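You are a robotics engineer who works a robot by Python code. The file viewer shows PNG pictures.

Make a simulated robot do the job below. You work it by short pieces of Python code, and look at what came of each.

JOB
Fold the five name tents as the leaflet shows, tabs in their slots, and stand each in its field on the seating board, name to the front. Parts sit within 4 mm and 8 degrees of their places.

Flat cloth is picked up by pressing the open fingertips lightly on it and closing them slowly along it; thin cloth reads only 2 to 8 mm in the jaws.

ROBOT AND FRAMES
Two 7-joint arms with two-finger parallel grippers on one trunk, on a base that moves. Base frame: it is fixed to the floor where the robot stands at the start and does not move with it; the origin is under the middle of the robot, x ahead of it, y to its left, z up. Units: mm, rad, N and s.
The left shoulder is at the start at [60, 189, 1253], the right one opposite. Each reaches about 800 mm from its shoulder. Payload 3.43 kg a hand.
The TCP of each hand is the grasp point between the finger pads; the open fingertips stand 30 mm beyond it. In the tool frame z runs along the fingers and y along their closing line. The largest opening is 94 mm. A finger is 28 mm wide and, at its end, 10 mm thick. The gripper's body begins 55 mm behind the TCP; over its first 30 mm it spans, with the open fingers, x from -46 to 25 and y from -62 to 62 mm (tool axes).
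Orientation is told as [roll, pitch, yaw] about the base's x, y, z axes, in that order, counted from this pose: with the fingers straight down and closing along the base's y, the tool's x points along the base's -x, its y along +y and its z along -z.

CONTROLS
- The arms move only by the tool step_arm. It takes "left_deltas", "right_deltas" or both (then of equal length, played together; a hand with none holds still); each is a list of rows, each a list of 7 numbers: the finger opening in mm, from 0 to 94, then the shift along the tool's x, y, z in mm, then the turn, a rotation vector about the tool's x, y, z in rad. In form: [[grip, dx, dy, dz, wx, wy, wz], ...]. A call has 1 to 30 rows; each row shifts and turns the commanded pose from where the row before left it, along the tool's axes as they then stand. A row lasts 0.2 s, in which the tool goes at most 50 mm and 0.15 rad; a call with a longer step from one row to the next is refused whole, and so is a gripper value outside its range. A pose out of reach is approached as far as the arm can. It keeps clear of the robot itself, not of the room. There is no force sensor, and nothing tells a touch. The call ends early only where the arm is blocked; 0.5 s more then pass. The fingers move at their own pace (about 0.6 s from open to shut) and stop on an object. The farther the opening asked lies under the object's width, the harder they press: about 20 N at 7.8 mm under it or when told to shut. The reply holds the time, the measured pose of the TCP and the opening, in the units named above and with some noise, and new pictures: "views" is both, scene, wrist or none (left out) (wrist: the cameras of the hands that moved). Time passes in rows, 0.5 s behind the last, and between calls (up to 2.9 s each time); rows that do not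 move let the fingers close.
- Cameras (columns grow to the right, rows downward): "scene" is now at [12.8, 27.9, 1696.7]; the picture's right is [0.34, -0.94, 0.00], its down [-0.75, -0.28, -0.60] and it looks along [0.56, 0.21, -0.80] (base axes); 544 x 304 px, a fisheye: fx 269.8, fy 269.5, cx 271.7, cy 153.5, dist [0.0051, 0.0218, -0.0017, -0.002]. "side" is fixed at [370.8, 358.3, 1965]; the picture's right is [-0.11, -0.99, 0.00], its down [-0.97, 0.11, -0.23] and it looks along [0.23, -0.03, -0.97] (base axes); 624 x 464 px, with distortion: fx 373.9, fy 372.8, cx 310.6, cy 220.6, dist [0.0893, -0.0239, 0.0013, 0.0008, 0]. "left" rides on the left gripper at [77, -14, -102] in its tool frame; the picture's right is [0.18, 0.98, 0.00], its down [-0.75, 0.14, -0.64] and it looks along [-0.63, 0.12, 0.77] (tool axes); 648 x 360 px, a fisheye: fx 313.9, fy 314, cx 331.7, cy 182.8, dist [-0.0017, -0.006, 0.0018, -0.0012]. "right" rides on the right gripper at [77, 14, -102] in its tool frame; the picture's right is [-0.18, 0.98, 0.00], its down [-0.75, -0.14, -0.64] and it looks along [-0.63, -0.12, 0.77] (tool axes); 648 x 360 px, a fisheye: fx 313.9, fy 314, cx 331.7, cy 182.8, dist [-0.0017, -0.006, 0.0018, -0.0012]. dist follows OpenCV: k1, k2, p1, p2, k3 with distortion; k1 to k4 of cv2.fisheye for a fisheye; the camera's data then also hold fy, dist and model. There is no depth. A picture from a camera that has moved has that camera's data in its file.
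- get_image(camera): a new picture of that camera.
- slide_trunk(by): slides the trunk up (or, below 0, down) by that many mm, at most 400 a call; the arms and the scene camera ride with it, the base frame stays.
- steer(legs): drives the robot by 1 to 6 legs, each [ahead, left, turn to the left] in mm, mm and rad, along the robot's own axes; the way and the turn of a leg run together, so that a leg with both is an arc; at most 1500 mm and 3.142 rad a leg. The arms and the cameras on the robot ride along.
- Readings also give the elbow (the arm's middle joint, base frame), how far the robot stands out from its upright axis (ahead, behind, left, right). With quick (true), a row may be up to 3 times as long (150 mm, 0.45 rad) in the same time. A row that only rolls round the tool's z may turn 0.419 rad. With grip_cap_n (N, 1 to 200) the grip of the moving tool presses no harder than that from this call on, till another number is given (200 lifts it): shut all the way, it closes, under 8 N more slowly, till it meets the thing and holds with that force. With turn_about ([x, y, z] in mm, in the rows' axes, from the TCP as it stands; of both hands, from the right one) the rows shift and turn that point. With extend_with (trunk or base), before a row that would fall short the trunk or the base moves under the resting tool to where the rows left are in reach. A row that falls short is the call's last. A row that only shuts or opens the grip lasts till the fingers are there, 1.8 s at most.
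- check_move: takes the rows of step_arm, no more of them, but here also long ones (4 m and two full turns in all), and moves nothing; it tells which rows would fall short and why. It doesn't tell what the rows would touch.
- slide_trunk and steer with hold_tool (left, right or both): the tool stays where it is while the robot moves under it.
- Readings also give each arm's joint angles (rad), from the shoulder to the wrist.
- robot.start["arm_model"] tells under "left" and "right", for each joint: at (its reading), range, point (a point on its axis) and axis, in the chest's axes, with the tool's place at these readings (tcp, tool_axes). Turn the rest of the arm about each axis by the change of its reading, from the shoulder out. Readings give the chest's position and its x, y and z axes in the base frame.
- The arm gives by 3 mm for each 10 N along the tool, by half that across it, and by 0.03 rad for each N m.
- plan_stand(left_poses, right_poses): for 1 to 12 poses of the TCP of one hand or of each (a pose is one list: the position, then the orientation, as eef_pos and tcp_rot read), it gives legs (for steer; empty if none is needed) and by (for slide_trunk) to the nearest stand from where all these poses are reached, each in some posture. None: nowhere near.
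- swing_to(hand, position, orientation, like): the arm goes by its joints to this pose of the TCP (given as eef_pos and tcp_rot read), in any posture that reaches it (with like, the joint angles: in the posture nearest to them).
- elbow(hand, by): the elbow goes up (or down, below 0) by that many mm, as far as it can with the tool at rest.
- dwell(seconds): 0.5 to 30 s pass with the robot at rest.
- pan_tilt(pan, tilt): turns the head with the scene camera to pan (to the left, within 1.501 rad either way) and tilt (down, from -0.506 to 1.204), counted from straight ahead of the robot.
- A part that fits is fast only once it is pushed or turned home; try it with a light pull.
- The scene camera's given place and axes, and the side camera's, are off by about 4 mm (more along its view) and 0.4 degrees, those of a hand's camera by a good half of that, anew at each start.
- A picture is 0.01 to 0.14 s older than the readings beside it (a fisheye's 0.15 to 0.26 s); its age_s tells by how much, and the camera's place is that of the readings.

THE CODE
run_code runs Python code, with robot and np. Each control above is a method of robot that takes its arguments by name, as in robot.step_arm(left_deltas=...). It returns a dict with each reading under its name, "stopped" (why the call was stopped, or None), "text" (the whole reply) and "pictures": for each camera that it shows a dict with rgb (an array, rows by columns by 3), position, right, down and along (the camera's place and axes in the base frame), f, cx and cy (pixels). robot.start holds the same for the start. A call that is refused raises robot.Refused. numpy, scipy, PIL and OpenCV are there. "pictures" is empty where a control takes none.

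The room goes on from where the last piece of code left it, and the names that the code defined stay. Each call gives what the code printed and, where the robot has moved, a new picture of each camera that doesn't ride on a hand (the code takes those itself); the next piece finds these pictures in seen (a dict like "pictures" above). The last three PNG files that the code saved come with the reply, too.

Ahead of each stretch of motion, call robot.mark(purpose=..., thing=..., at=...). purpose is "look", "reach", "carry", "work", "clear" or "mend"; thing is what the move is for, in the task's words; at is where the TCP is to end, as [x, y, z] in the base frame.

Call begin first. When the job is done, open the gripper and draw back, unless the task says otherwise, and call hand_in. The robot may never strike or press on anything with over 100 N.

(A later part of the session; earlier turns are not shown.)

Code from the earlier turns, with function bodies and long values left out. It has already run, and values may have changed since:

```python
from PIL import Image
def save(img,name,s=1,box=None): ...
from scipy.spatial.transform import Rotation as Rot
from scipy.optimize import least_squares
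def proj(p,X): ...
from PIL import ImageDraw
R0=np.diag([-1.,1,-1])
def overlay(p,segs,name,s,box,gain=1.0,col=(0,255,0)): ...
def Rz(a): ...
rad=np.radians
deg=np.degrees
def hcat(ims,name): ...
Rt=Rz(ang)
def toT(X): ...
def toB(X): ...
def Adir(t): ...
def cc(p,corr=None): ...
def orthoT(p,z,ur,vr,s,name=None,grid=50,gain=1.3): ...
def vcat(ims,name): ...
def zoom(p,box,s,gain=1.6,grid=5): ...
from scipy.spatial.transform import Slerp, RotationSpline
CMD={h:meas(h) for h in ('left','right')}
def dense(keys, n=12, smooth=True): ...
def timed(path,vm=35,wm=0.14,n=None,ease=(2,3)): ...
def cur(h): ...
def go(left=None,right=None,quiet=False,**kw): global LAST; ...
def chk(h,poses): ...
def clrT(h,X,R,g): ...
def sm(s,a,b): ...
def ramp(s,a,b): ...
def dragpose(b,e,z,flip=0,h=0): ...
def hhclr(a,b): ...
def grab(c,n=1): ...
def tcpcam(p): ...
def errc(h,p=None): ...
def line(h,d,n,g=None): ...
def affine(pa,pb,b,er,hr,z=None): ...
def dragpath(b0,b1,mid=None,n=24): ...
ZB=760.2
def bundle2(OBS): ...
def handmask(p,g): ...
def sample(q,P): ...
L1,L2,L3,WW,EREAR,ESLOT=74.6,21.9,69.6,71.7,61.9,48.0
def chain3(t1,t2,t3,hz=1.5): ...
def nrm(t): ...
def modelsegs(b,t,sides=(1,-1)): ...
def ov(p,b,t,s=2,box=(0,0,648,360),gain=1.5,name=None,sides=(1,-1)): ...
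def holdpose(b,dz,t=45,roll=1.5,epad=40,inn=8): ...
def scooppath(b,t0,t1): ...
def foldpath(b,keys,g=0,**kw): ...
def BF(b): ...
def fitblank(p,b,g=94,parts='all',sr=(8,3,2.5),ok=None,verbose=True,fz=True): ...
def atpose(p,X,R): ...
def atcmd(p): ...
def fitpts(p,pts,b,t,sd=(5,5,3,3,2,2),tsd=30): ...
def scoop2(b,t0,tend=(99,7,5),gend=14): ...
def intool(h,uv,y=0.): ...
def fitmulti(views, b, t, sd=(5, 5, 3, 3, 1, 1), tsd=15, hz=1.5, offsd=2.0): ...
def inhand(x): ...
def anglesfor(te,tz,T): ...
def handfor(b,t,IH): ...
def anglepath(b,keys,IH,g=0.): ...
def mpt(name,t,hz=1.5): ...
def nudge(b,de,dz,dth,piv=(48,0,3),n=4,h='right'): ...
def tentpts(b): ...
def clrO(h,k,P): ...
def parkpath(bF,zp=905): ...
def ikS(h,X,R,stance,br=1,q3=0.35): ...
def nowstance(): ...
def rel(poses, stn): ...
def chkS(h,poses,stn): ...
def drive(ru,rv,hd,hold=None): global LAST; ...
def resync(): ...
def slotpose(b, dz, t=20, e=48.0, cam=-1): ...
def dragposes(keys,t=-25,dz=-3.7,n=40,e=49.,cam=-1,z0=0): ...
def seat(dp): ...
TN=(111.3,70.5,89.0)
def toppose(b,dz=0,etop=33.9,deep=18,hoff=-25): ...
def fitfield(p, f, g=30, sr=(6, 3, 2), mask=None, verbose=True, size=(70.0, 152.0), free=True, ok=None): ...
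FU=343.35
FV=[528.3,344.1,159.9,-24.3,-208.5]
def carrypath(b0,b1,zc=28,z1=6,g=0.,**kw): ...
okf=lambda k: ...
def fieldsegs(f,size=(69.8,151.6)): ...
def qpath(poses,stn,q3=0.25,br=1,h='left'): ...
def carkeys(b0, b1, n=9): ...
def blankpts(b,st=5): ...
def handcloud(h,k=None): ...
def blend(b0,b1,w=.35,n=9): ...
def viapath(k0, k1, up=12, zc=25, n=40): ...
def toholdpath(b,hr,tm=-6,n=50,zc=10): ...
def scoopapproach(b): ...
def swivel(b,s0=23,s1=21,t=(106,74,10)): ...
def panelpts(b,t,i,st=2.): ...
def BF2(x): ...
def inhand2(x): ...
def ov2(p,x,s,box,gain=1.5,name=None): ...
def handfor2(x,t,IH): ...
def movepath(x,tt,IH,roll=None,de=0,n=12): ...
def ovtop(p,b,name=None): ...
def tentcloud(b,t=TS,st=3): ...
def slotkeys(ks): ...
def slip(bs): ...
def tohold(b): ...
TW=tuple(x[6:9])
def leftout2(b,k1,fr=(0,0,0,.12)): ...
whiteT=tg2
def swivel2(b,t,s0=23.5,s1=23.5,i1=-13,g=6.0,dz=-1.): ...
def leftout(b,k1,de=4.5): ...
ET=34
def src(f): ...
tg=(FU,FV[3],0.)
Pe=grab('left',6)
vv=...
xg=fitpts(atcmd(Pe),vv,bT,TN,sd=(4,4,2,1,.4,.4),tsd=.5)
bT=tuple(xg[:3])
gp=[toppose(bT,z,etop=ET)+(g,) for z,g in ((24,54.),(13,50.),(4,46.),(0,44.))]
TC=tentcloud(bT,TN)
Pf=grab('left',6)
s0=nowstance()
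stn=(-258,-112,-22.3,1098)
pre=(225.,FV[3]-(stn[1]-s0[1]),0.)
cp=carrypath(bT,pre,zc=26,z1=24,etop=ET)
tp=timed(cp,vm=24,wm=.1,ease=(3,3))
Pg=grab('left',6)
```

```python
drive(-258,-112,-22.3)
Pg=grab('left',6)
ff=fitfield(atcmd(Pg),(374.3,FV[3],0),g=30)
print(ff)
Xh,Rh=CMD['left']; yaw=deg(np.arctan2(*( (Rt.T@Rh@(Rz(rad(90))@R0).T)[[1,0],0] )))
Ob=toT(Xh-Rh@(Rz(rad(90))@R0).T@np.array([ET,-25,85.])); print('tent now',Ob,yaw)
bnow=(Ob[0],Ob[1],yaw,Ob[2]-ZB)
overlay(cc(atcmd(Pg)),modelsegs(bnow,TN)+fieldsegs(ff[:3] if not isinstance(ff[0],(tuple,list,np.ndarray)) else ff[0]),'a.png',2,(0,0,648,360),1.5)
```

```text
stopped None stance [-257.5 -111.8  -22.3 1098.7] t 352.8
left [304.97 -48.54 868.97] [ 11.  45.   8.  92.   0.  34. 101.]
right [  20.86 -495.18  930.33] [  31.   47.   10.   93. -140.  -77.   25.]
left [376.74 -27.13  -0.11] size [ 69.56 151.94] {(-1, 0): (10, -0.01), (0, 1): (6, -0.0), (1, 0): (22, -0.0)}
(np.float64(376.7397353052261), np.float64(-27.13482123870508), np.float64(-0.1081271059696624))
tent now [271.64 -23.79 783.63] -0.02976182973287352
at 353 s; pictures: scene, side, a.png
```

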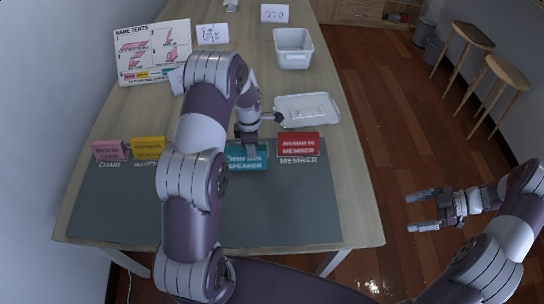

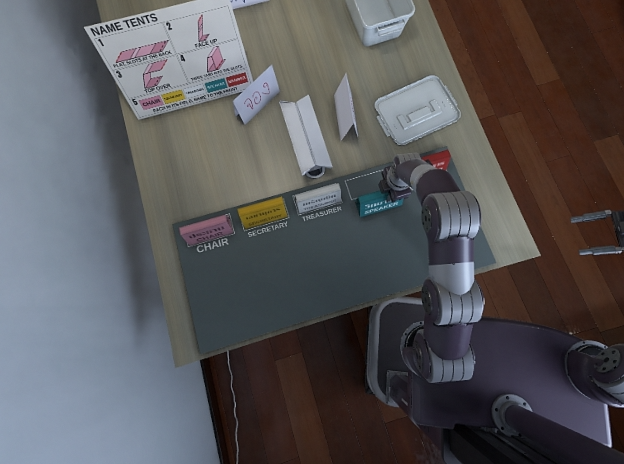

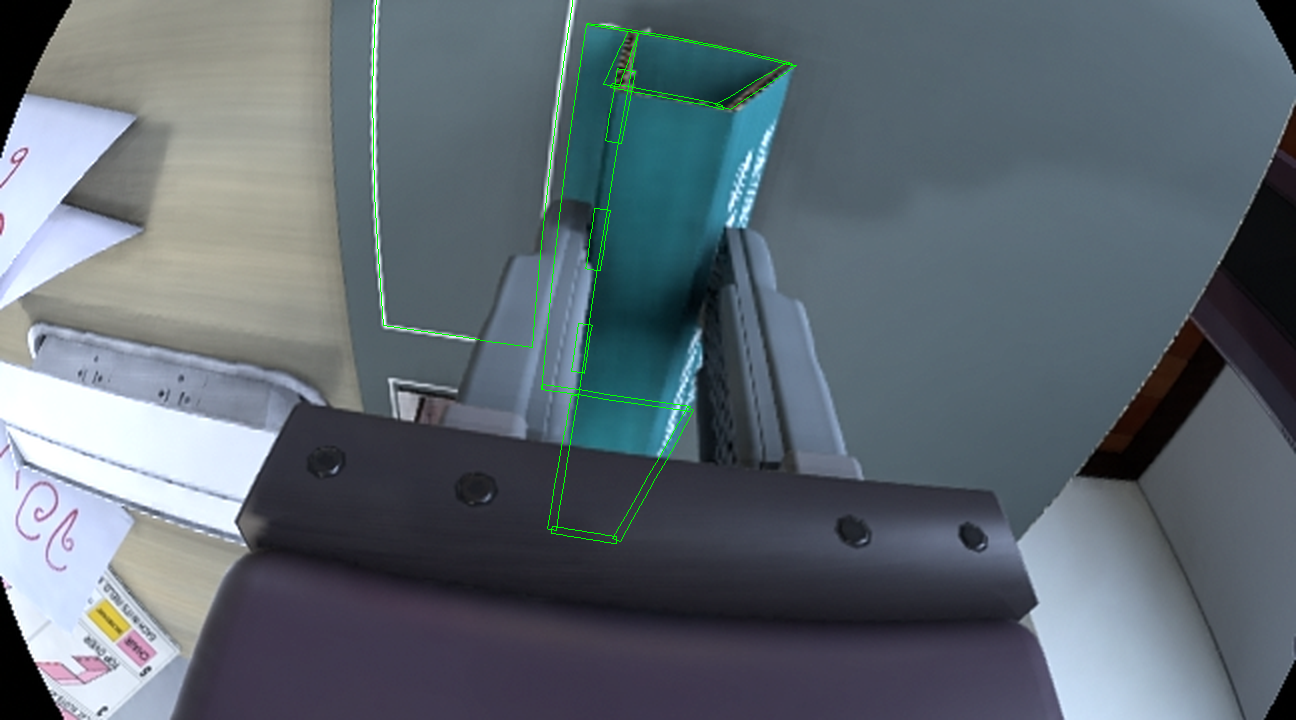

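```python
tg=(ff[0]-EREAR/2-0.3,ff[1],ff[2])
k5=toppose(tg,5,etop=ET)+(0.,)
X0,R0l,_=cur('left')
pth=dense([(X0,R0l,0.),(X0+(k5[0]-X0)*[.55,.55,.2],Slerp([0,1],Rot.from_matrix([R0l,k5[1]]))(.55).as_matrix(),0.),(X0+(k5[0]-X0)*[.92,.92,.65],k5[1],0.),k5])
tp=timed(pth,vm=16,wm=.1,ease=(2,3)); print(len(tp)); chk('left',tp)
robot.mark(purpose="carry",thing="teal SPEAKER name tent into its field",at=toppose(tg,0,etop=ET)[0].tolist())
ok=go(left=tp)
Pg=grab('left',8)
ff2=fitfield(atcmd(Pg),ff,g=30,sr=(3,2,1.5))
overlay(cc(atcmd(Pg)),modelsegs(tg+(5,),TN)+fieldsegs(ff2),'a.png',2,(0,0,648,360),1.5)
hcat([zoom(Pg,(275,0,410,70),7,gain=1.6),overlay(cc(atcmd(Pg)),modelsegs(tg+(5,),TN)+fieldsegs(ff2),None,7,(275,0,410,70),1.6)],'b.png')
```

```text
8
left every row is in reach
left at [378.59 -50.53 850.4 ] err [-0.85  1.67  0.2 ] [-0.17  0.17 -0.03] w 30.1 q [ 12.  62.   1.  70.   0.  47. 100.] t 354.9
left [376.49 -27.43   0.02] size [ 69.52 149.42] {(-1, 0): (1, 0.0), (0, -1): (9, 0.01), (0, 1): (1, -0.0), (1, 0): (8, -0.01)}
at 355 s; pictures: scene, side, a.png, b.png
```

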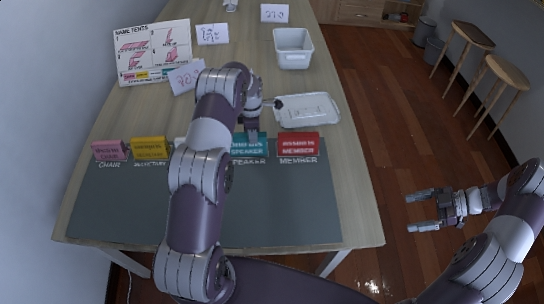

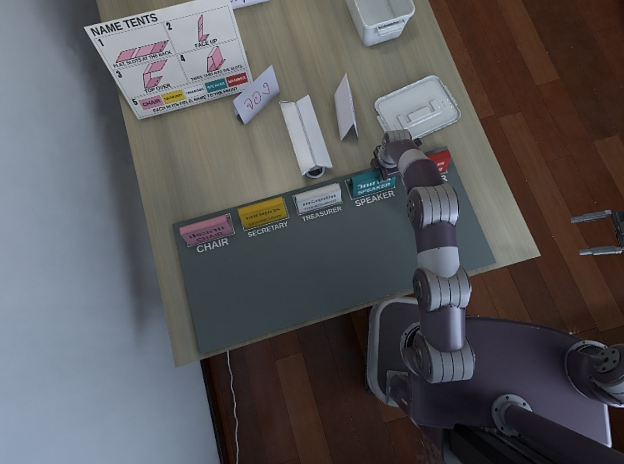

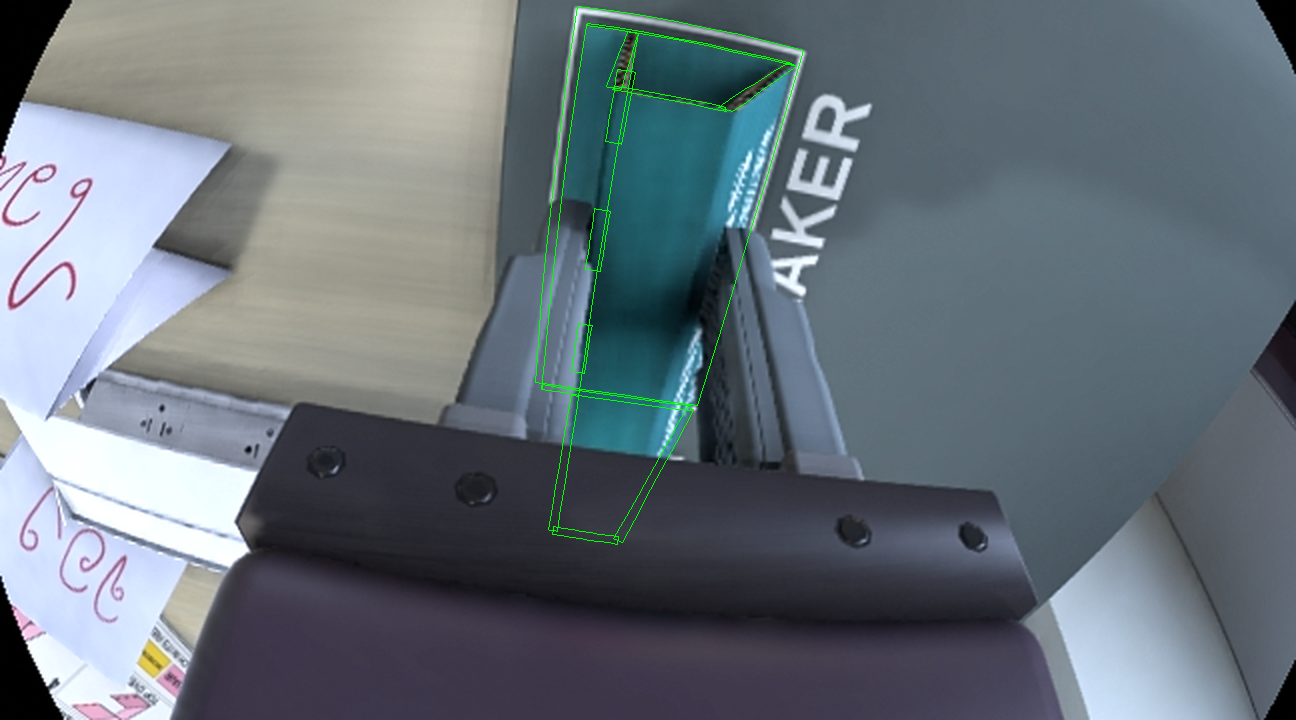

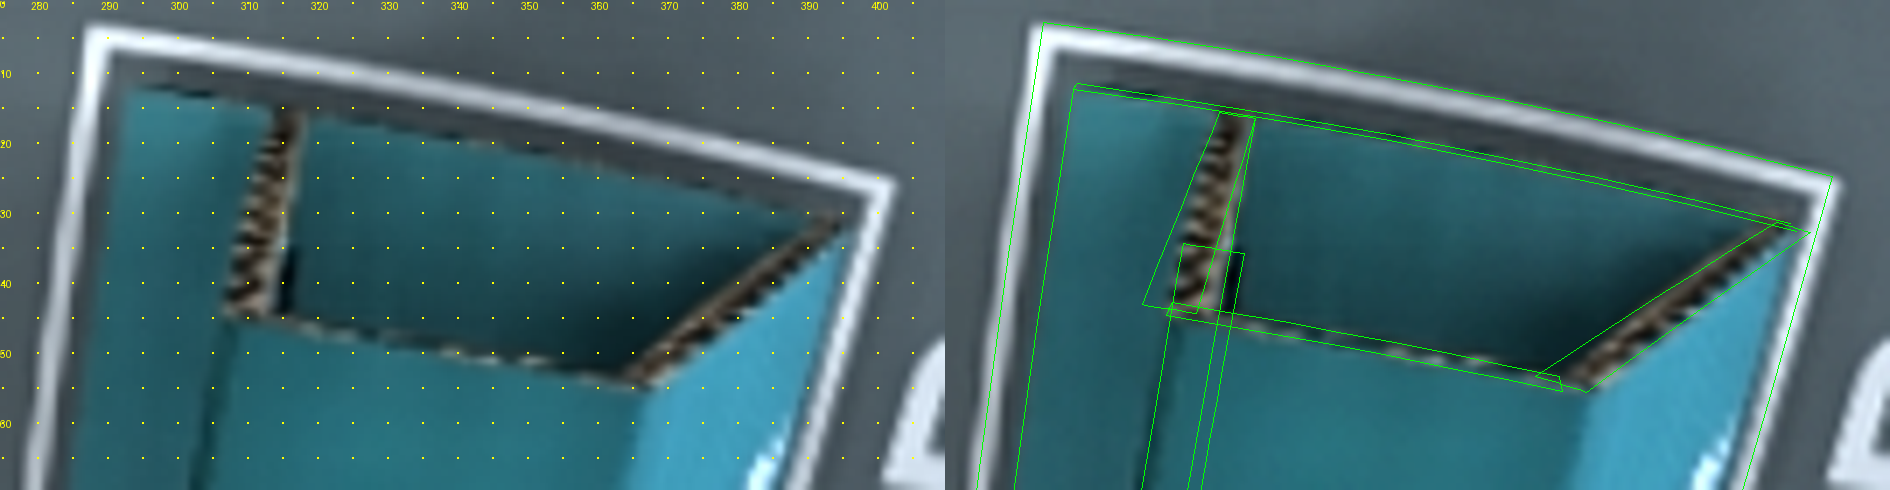

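```python
tg=(345.25,-26.5,0.)
dn=[toppose(tg,z,etop=ET)+(0.,) for z in (3,1,-0.2,-0.6)]
ok=go(left=dn)
up=[toppose(tg,-0.6,etop=ET)+(46.,)]+[toppose(tg,z,etop=ET)+(g,) for z,g in ((3,50.),(12,54.),(22,56.),(28,56.))]
robot.mark(purpose="clear",thing="teal SPEAKER name tent",at=up[-1][0].tolist())
ok=go(left=up)
Ph=grab('left',8)
ff3=fitfield(atcmd(Ph),(376.5,-26.4,0),g=56,sr=(3,2,1.5))
overlay(cc(atcmd(Ph)),modelsegs(tg,TN)+fieldsegs(ff3),'a.png',2,(0,0,648,360),1.5)
zoom(Ph,(250,0,420,200),5,gain=1.6,grid=0).save('b.png')
```

```text
left at [378.6  -51.04 845.4 ] err [-0.65  0.46  0.8 ] [-0.17  0.17 -0.03] w 30.1 q [ 12.  62.   1.  70.   0.  47. 100.] t 356.0
left at [378.98 -51.21 872.3 ] err [-0.27  0.29 -0.9 ] [ 0.11  0.23 -0.08] w 56.4 q [ 12.  59.   1.  71.   0.  49. 100.] t 358.0
left [376.17 -25.15   0.1 ] size [ 69.93 152.63] {(0, -1): (6, 0.0), (0, 1): (2, 0.0), (1, 0): (11, 0.01)}
at 358 s; pictures: scene, side, a.png, b.png
```

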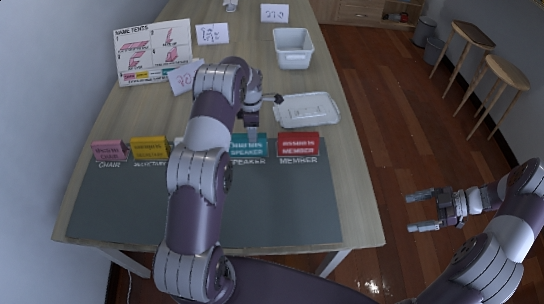

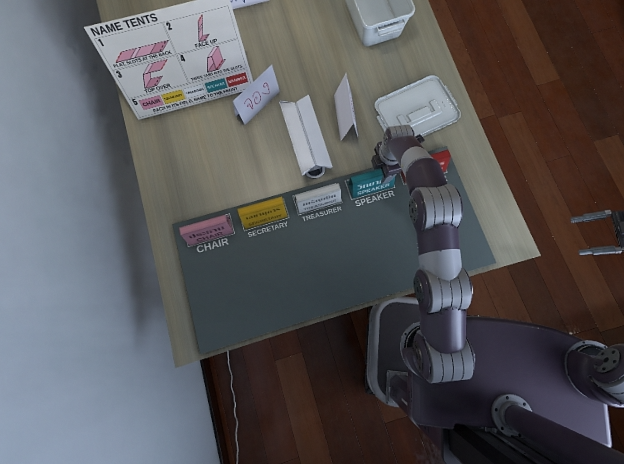

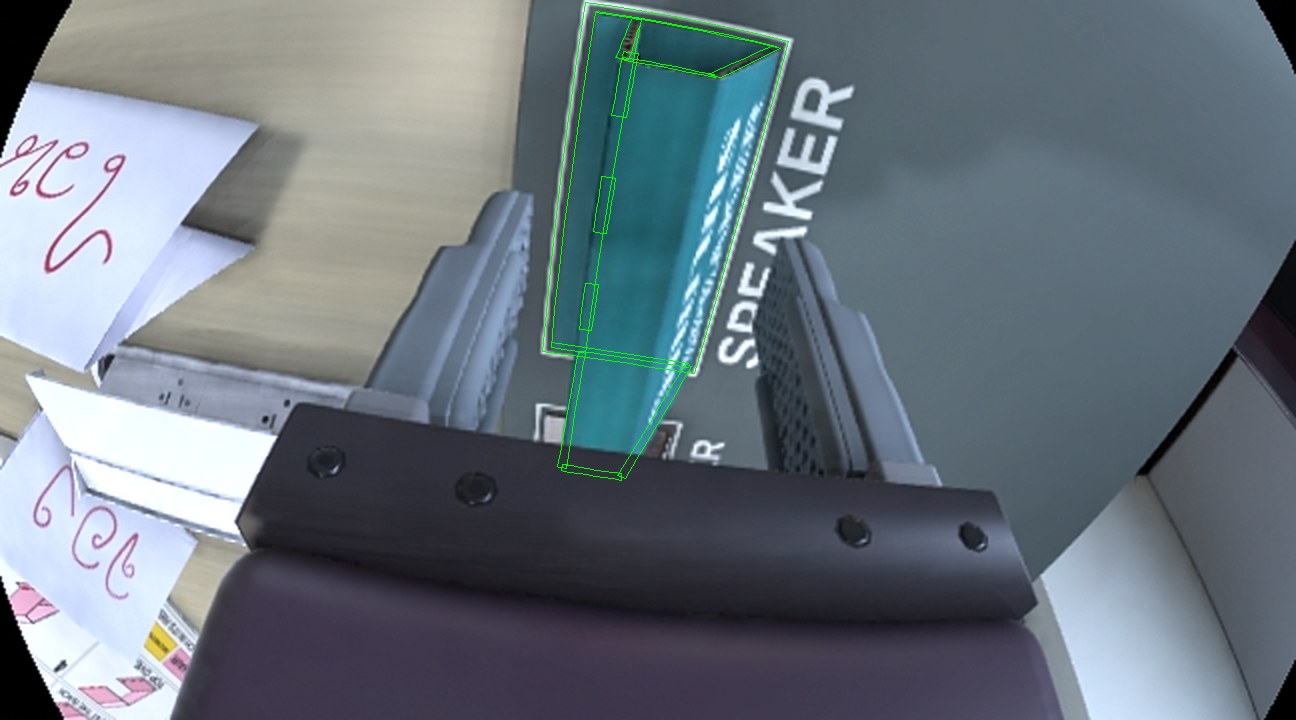

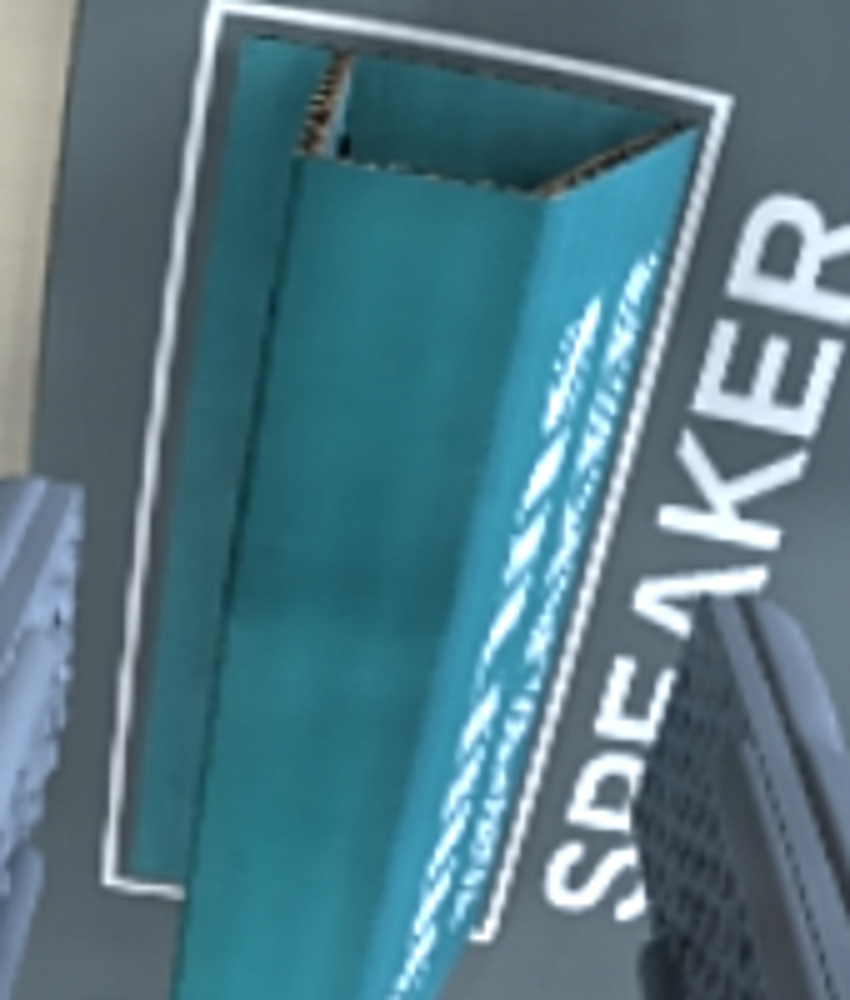

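```python
X0,R0l,g0=cur('left')
pth=dense([(X0,R0l,g0),(X0+Rt@[-8,0,28],R0l,62.),(X0+Rt@[-90,12,70],R0l,75.),(X0+Rt@[-215,40,90],R0l,85.)])
tp=timed(pth,vm=28,wm=.1,ease=(2,3)); print(len(tp)); chk('left',tp)
TC=np.vstack([tentcloud(tg,TN),tentcloud(whiteT,TW)])
print([round(float(clrO('left',k,TC))) for k in tp]); print(qpath(tp[::3]+[tp[-1]],nowstance()).round())
robot.mark(purpose="clear",thing="the five name tents on the seating board",at=tp[-1][0].tolist())
ok=go(left=tp)
S=grab('side',10); Sc=grab('scene',8)
orthoT(S,ZB,(270,480),(-330,650),1.9,'a.png',grid=0)
zoom(Sc,(70,100,350,200),6,gain=1.4,grid=0).save('b.png')
save(np.clip(S['rgb']*1.3,0,255).astype(np.uint8),'c.png',2.2)
```

```text
12
left every row is in reach
[23, 38, 55, 67, 79, 94, 112, 132, 153, 169, 179, 185]
[[ 12.  52.  14.  62.  -0.  52. 100.]
 [ 12.  39.  14.  79.  -0.  48. 101.]
 [ 12.  25.  14. 101.  -0.  40. 101.]
 [ 12.  14.  14. 119.  -0.  33. 100.]
 [ 13.  11.  14. 123.  -0.  31. 100.]]
left at [163.42 -10.31 963.8 ] err [-0.83  1.19  0.6 ] [ 0.06 -0.   -0.08] w 84.5 q [ 12.  11.  13. 124.  -0.  32. 100.] t 361.1
at 361 s; pictures: scene, side, a.png, b.png, c.png
```

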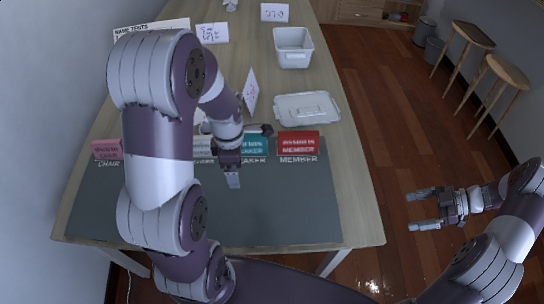

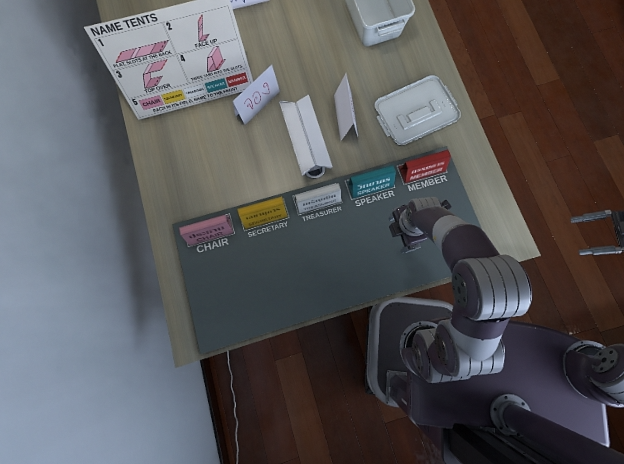

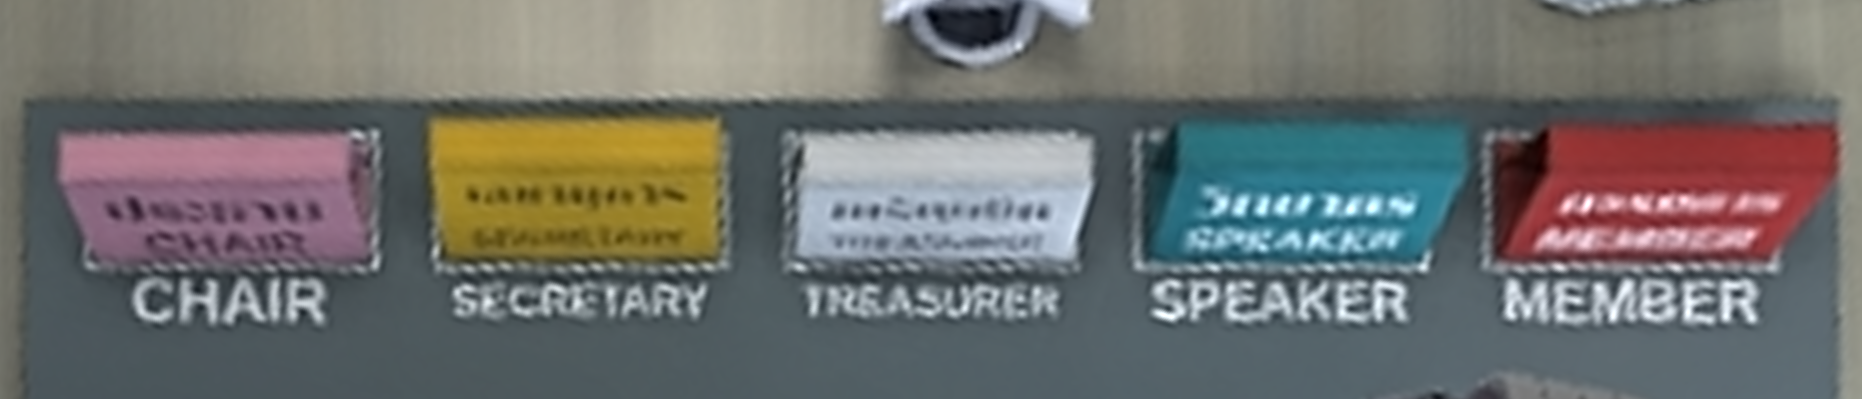

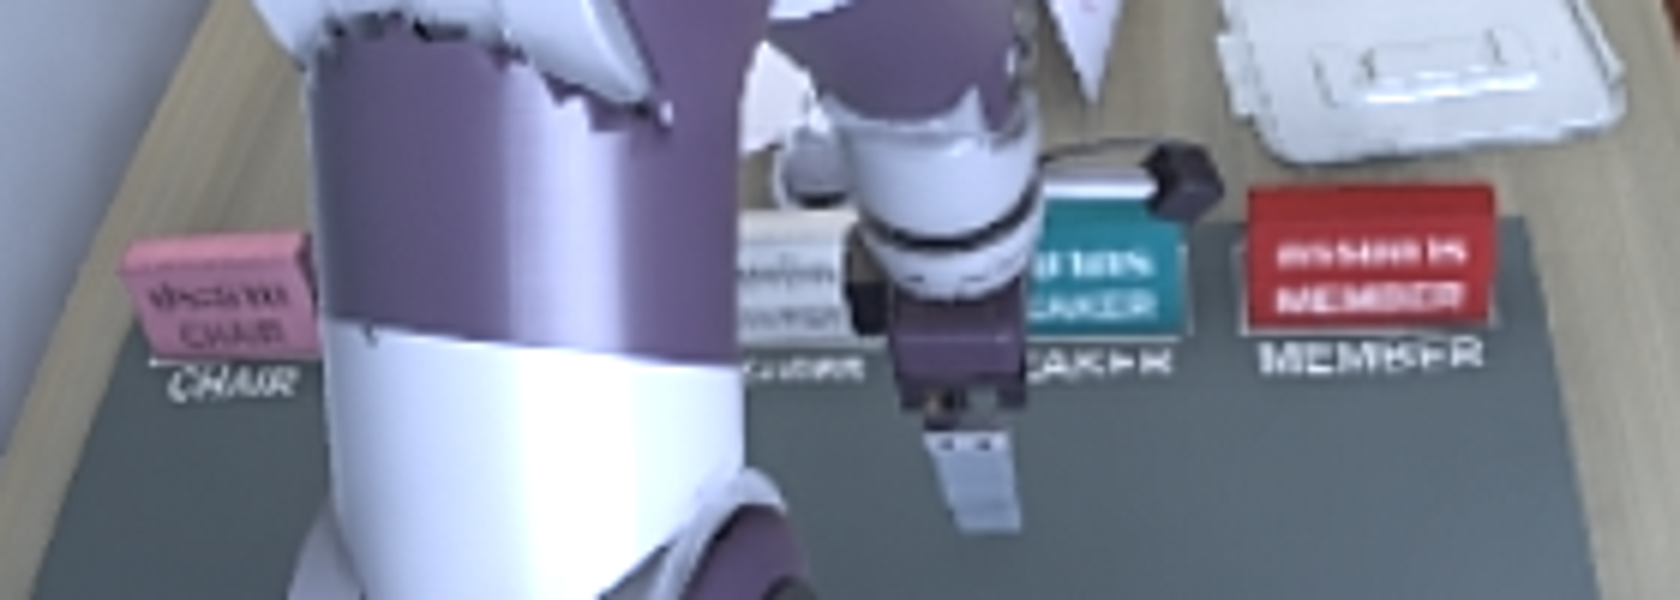

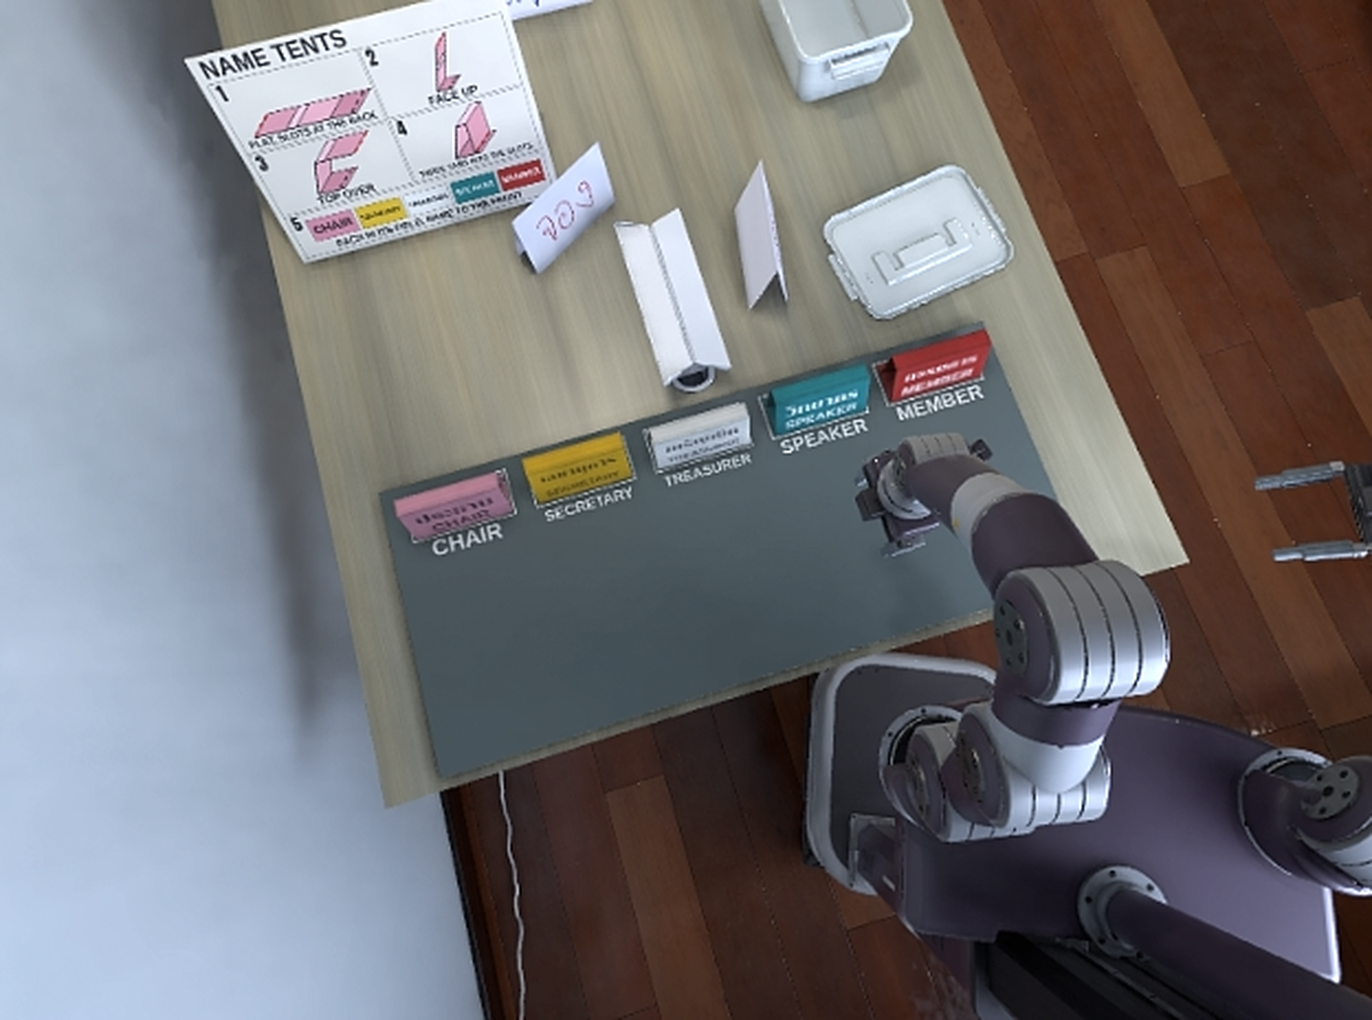

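```python
S=grab('side',24)
q=cc(S); print('cam table',toT(q['position']))
def shape4(t1,te=48.0,tz=0.9):
    p1=np.array([0,0,1.5])+L1*Adir(t1)
    s=least_squares(lambda a:(p1+L2*Adir(t1+a[0])+L3*Adir(t1+a[0]+a[1])-[te,0,tz])[[0,2]],[72,85]); return (t1,s.x[0],s.x[1])
for t1 in (104,105.5,107,108.5,110,110.5,111.3,112.5): t=shape4(t1); print(np.round(t,1),round(sum(t),1),mpt(('h2o',0),t).round(1),mpt(('h3o',0),t).round(1))
ims=[]
for nm,vc in zip(['pink','yellow','white','teal','red'],FV):
    b=(FU,vc,0)
    O,Rb=BF(b); c=proj(q,(O+Rb@[30,0,35])[None])[0]; box=(int(c[0]-42),int(c[1]-30),int(c[0]+42),int(c[1]+30))
    t=shape4(110.5)
    sg=[np.array([mpt((k,-1),t),mpt((k,1),t)])@Rb.T+O for k in ('h1o','h2o','h3o')]+fieldsegs((374.3,vc,0))
    ims.append(overlay(q,sg,None,7,box,1.4))
vcat([hcat(ims[:3],'c.png'),hcat(ims[3:],'c.png')],'a.png')
import os; os.remove('c.png')
```

```text
cam table [  36.18  287.06 1958.39]
[104.   86.2  72.8] 263.1 [16.9  0.  75.6] [41.   0.  71.3]
[105.5  82.9  76.4] 264.7 [18.8  0.  75.1] [43.   0.  71.5]
[107.   79.5  79.8] 266.4 [20.7  0.  74.5] [45.   0.  71.7]
[108.5  76.2  83.3] 267.9 [22.6  0.  73.8] [46.9  0.  71.8]
[110.   72.9  86.6] 269.5 [24.5  0.  73.2] [48.9  0.  71.9]
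[110.5  71.8  87.7] 270.0 [25.1  0.  72.9] [49.5  0.  71.9]
[111.3  70.   89.5] 270.8 [26.1  0.  72.5] [50.5  0.  72. ]
[112.5  67.4  92.1] 272.0 [27.5  0.  71.9] [52.  0. 72.]
at 361 s; pictures: a.png
```

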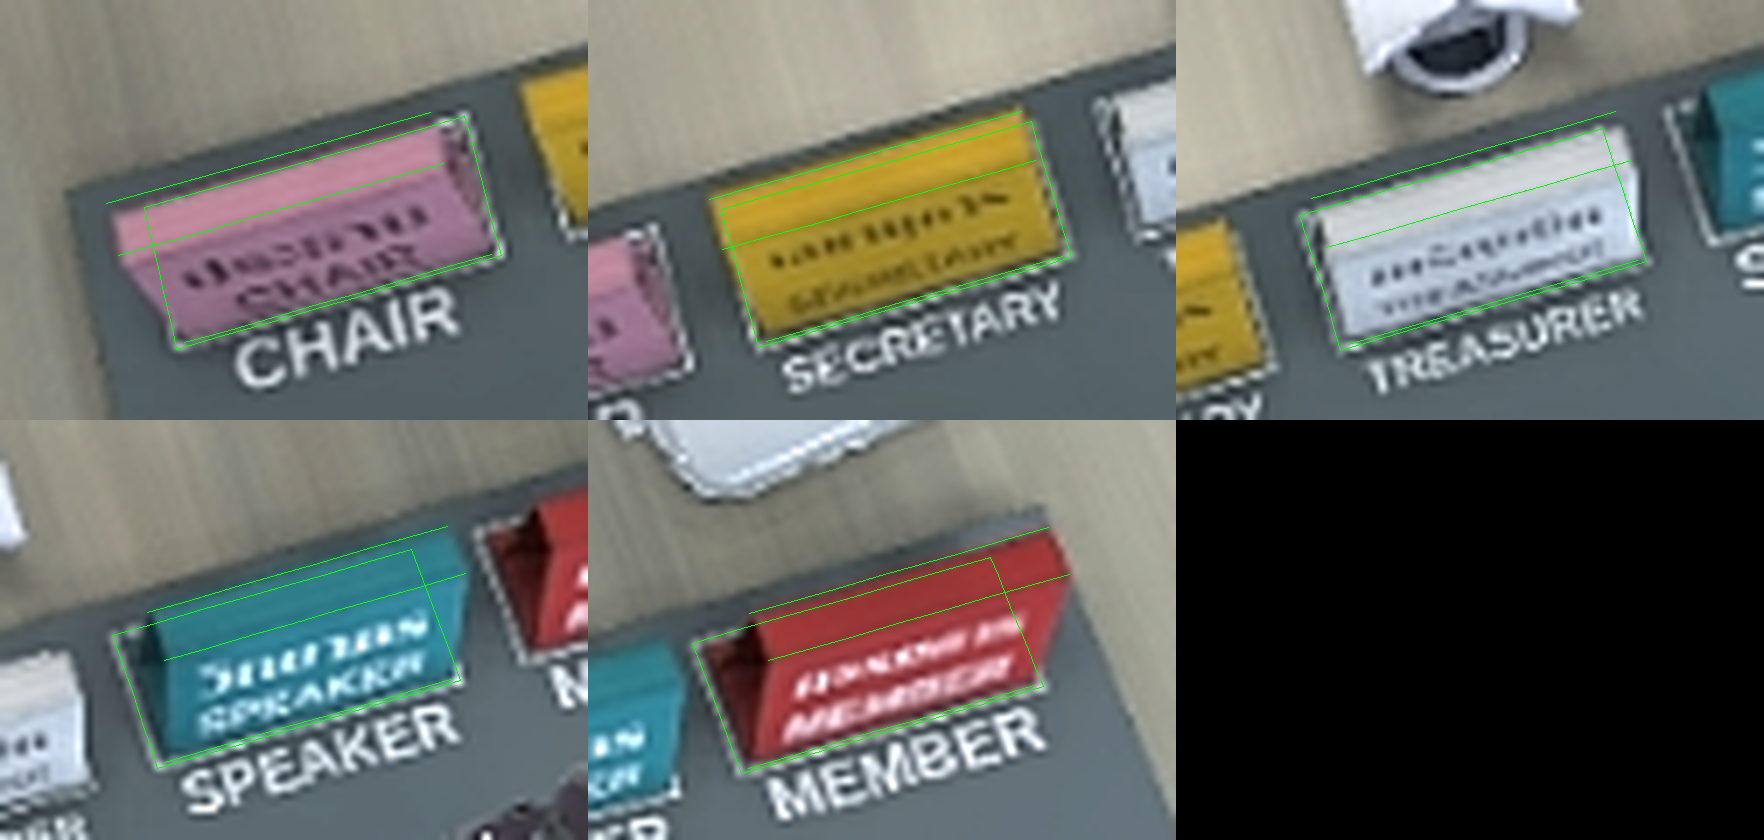

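```python
import matplotlib
```

```text
Traceback (most recent call last):
  File "code203", line 1, in <module>
    import matplotlib
ModuleNotFoundError: No module named 'matplotlib'
at 361 s; pictures: none, as the robot has not moved
```

```python
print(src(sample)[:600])
def prof(q,vc,z,us,hs=np.arange(-55,56,2.)):
    P=np.array([[toB([u,vc+h,ZB+z]) for h in hs] for u in us]); c,uv=sample(q,P); return c.mean(1)
us=np.arange(325,415,.25)
W=len(us)*4; im=Image.new('RGB',(W,5*190),(0,0,0)); d=ImageDraw.Draw(im)
for j,(nm,vc) in enumerate(zip(['pink','yellow','white','teal','red'],FV)):
    for z,col in ((72,None),):
        c=prof(q,vc,z,us-0)
        for ch,cl in enumerate([(255,80,80),(80,255,80),(110,110,255)]):
            d.line([(i*4,j*190+185-c[i,ch]*0.8) for i in range(len(us))],fill=cl)
    d.text((2,j*190+2),nm,fill=(255,255,255))
    for u in range(325,415,5):
        d.line([((u-325)*16,j*190+180),((u-325)*16,j*190+189)],fill=(255,255,0)); d.text(((u-325)*16+2,j*190+170),str(u),fill=(255,255,0))
im.save('a.png')
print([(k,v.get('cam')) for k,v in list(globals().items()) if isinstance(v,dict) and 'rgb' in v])
```

```text
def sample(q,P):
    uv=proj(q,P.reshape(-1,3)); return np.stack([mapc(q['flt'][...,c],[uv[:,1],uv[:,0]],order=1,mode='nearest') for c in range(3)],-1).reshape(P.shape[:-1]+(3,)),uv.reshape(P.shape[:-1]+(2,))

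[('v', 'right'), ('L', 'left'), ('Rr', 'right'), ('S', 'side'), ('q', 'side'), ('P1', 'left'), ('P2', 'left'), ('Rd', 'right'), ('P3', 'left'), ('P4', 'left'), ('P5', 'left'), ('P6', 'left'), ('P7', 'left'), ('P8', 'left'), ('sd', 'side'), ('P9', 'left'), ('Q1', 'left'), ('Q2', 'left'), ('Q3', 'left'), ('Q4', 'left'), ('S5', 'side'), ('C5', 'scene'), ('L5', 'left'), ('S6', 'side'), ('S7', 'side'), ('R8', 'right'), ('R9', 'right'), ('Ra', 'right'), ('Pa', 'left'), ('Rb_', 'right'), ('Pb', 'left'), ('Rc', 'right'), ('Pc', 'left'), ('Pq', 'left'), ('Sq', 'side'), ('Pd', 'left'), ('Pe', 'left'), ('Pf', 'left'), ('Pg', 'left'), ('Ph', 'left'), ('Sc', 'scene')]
at 361 s; pictures: a.png
```

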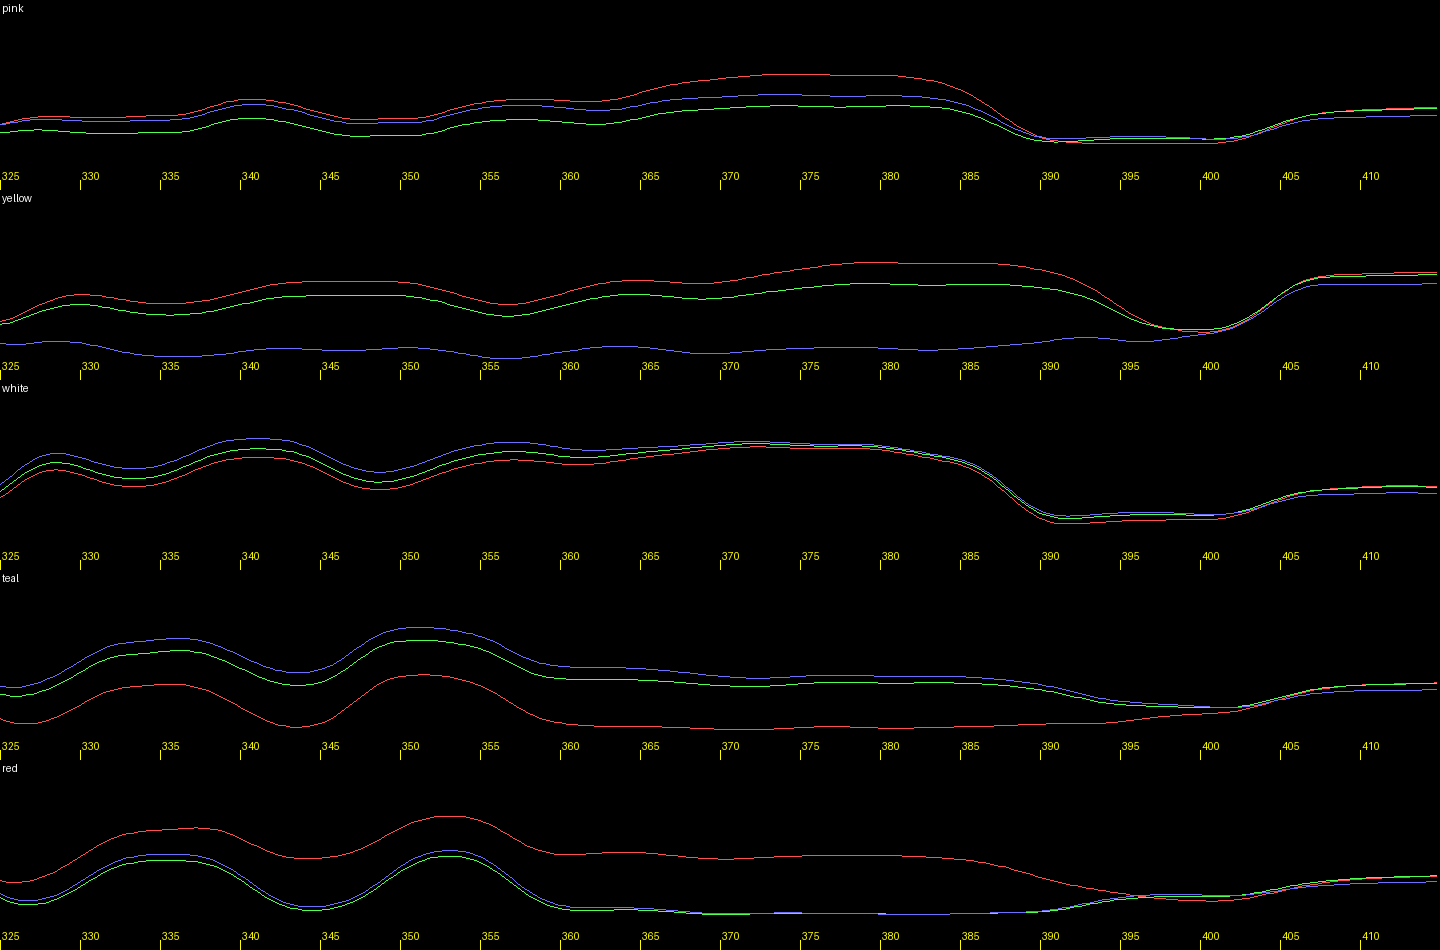

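```python
vcat([zoom(Pe,(285,0,405,60),10,gain=1.8),zoom(Ph,(285,0,405,60),10,gain=1.8)],'a.png')
vcat([zoom(Pf,(285,5,405,65),10,gain=1.8),zoom(Pg,(285,5,405,65),10,gain=1.8)],'b.png')
us=np.arange(328,360,.25)
im=Image.new('RGB',(len(us)*8,5*190),(0,0,0)); d=ImageDraw.Draw(im)
for j,(nm,vc) in enumerate(zip(['pink','yellow','white','teal','red'],FV)):
    c=prof(q,vc,0.5,us,hs=np.r_[np.arange(-66,-48,1.),np.arange(48,66,1.)] if j<3 else np.arange(-60,55,2.))
    for ch,cl in enumerate([(255,80,80),(80,255,80),(110,110,255)]): d.line([(i*8,j*190+185-c[i,ch]*0.8) for i in range(len(us))],fill=cl)
    d.text((2,j*190+2),nm,fill=(255,255,255))
    for u in range(328,360,2): d.line([((u-328)*32,j*190+180),((u-328)*32,j*190+189)],fill=(255,255,0)); d.text(((u-328)*32+2,j*190+170),str(u),fill=(255,255,0))
im.save('c.png')
```

```text
at 361 s; pictures: a.png, b.png, c.png
```

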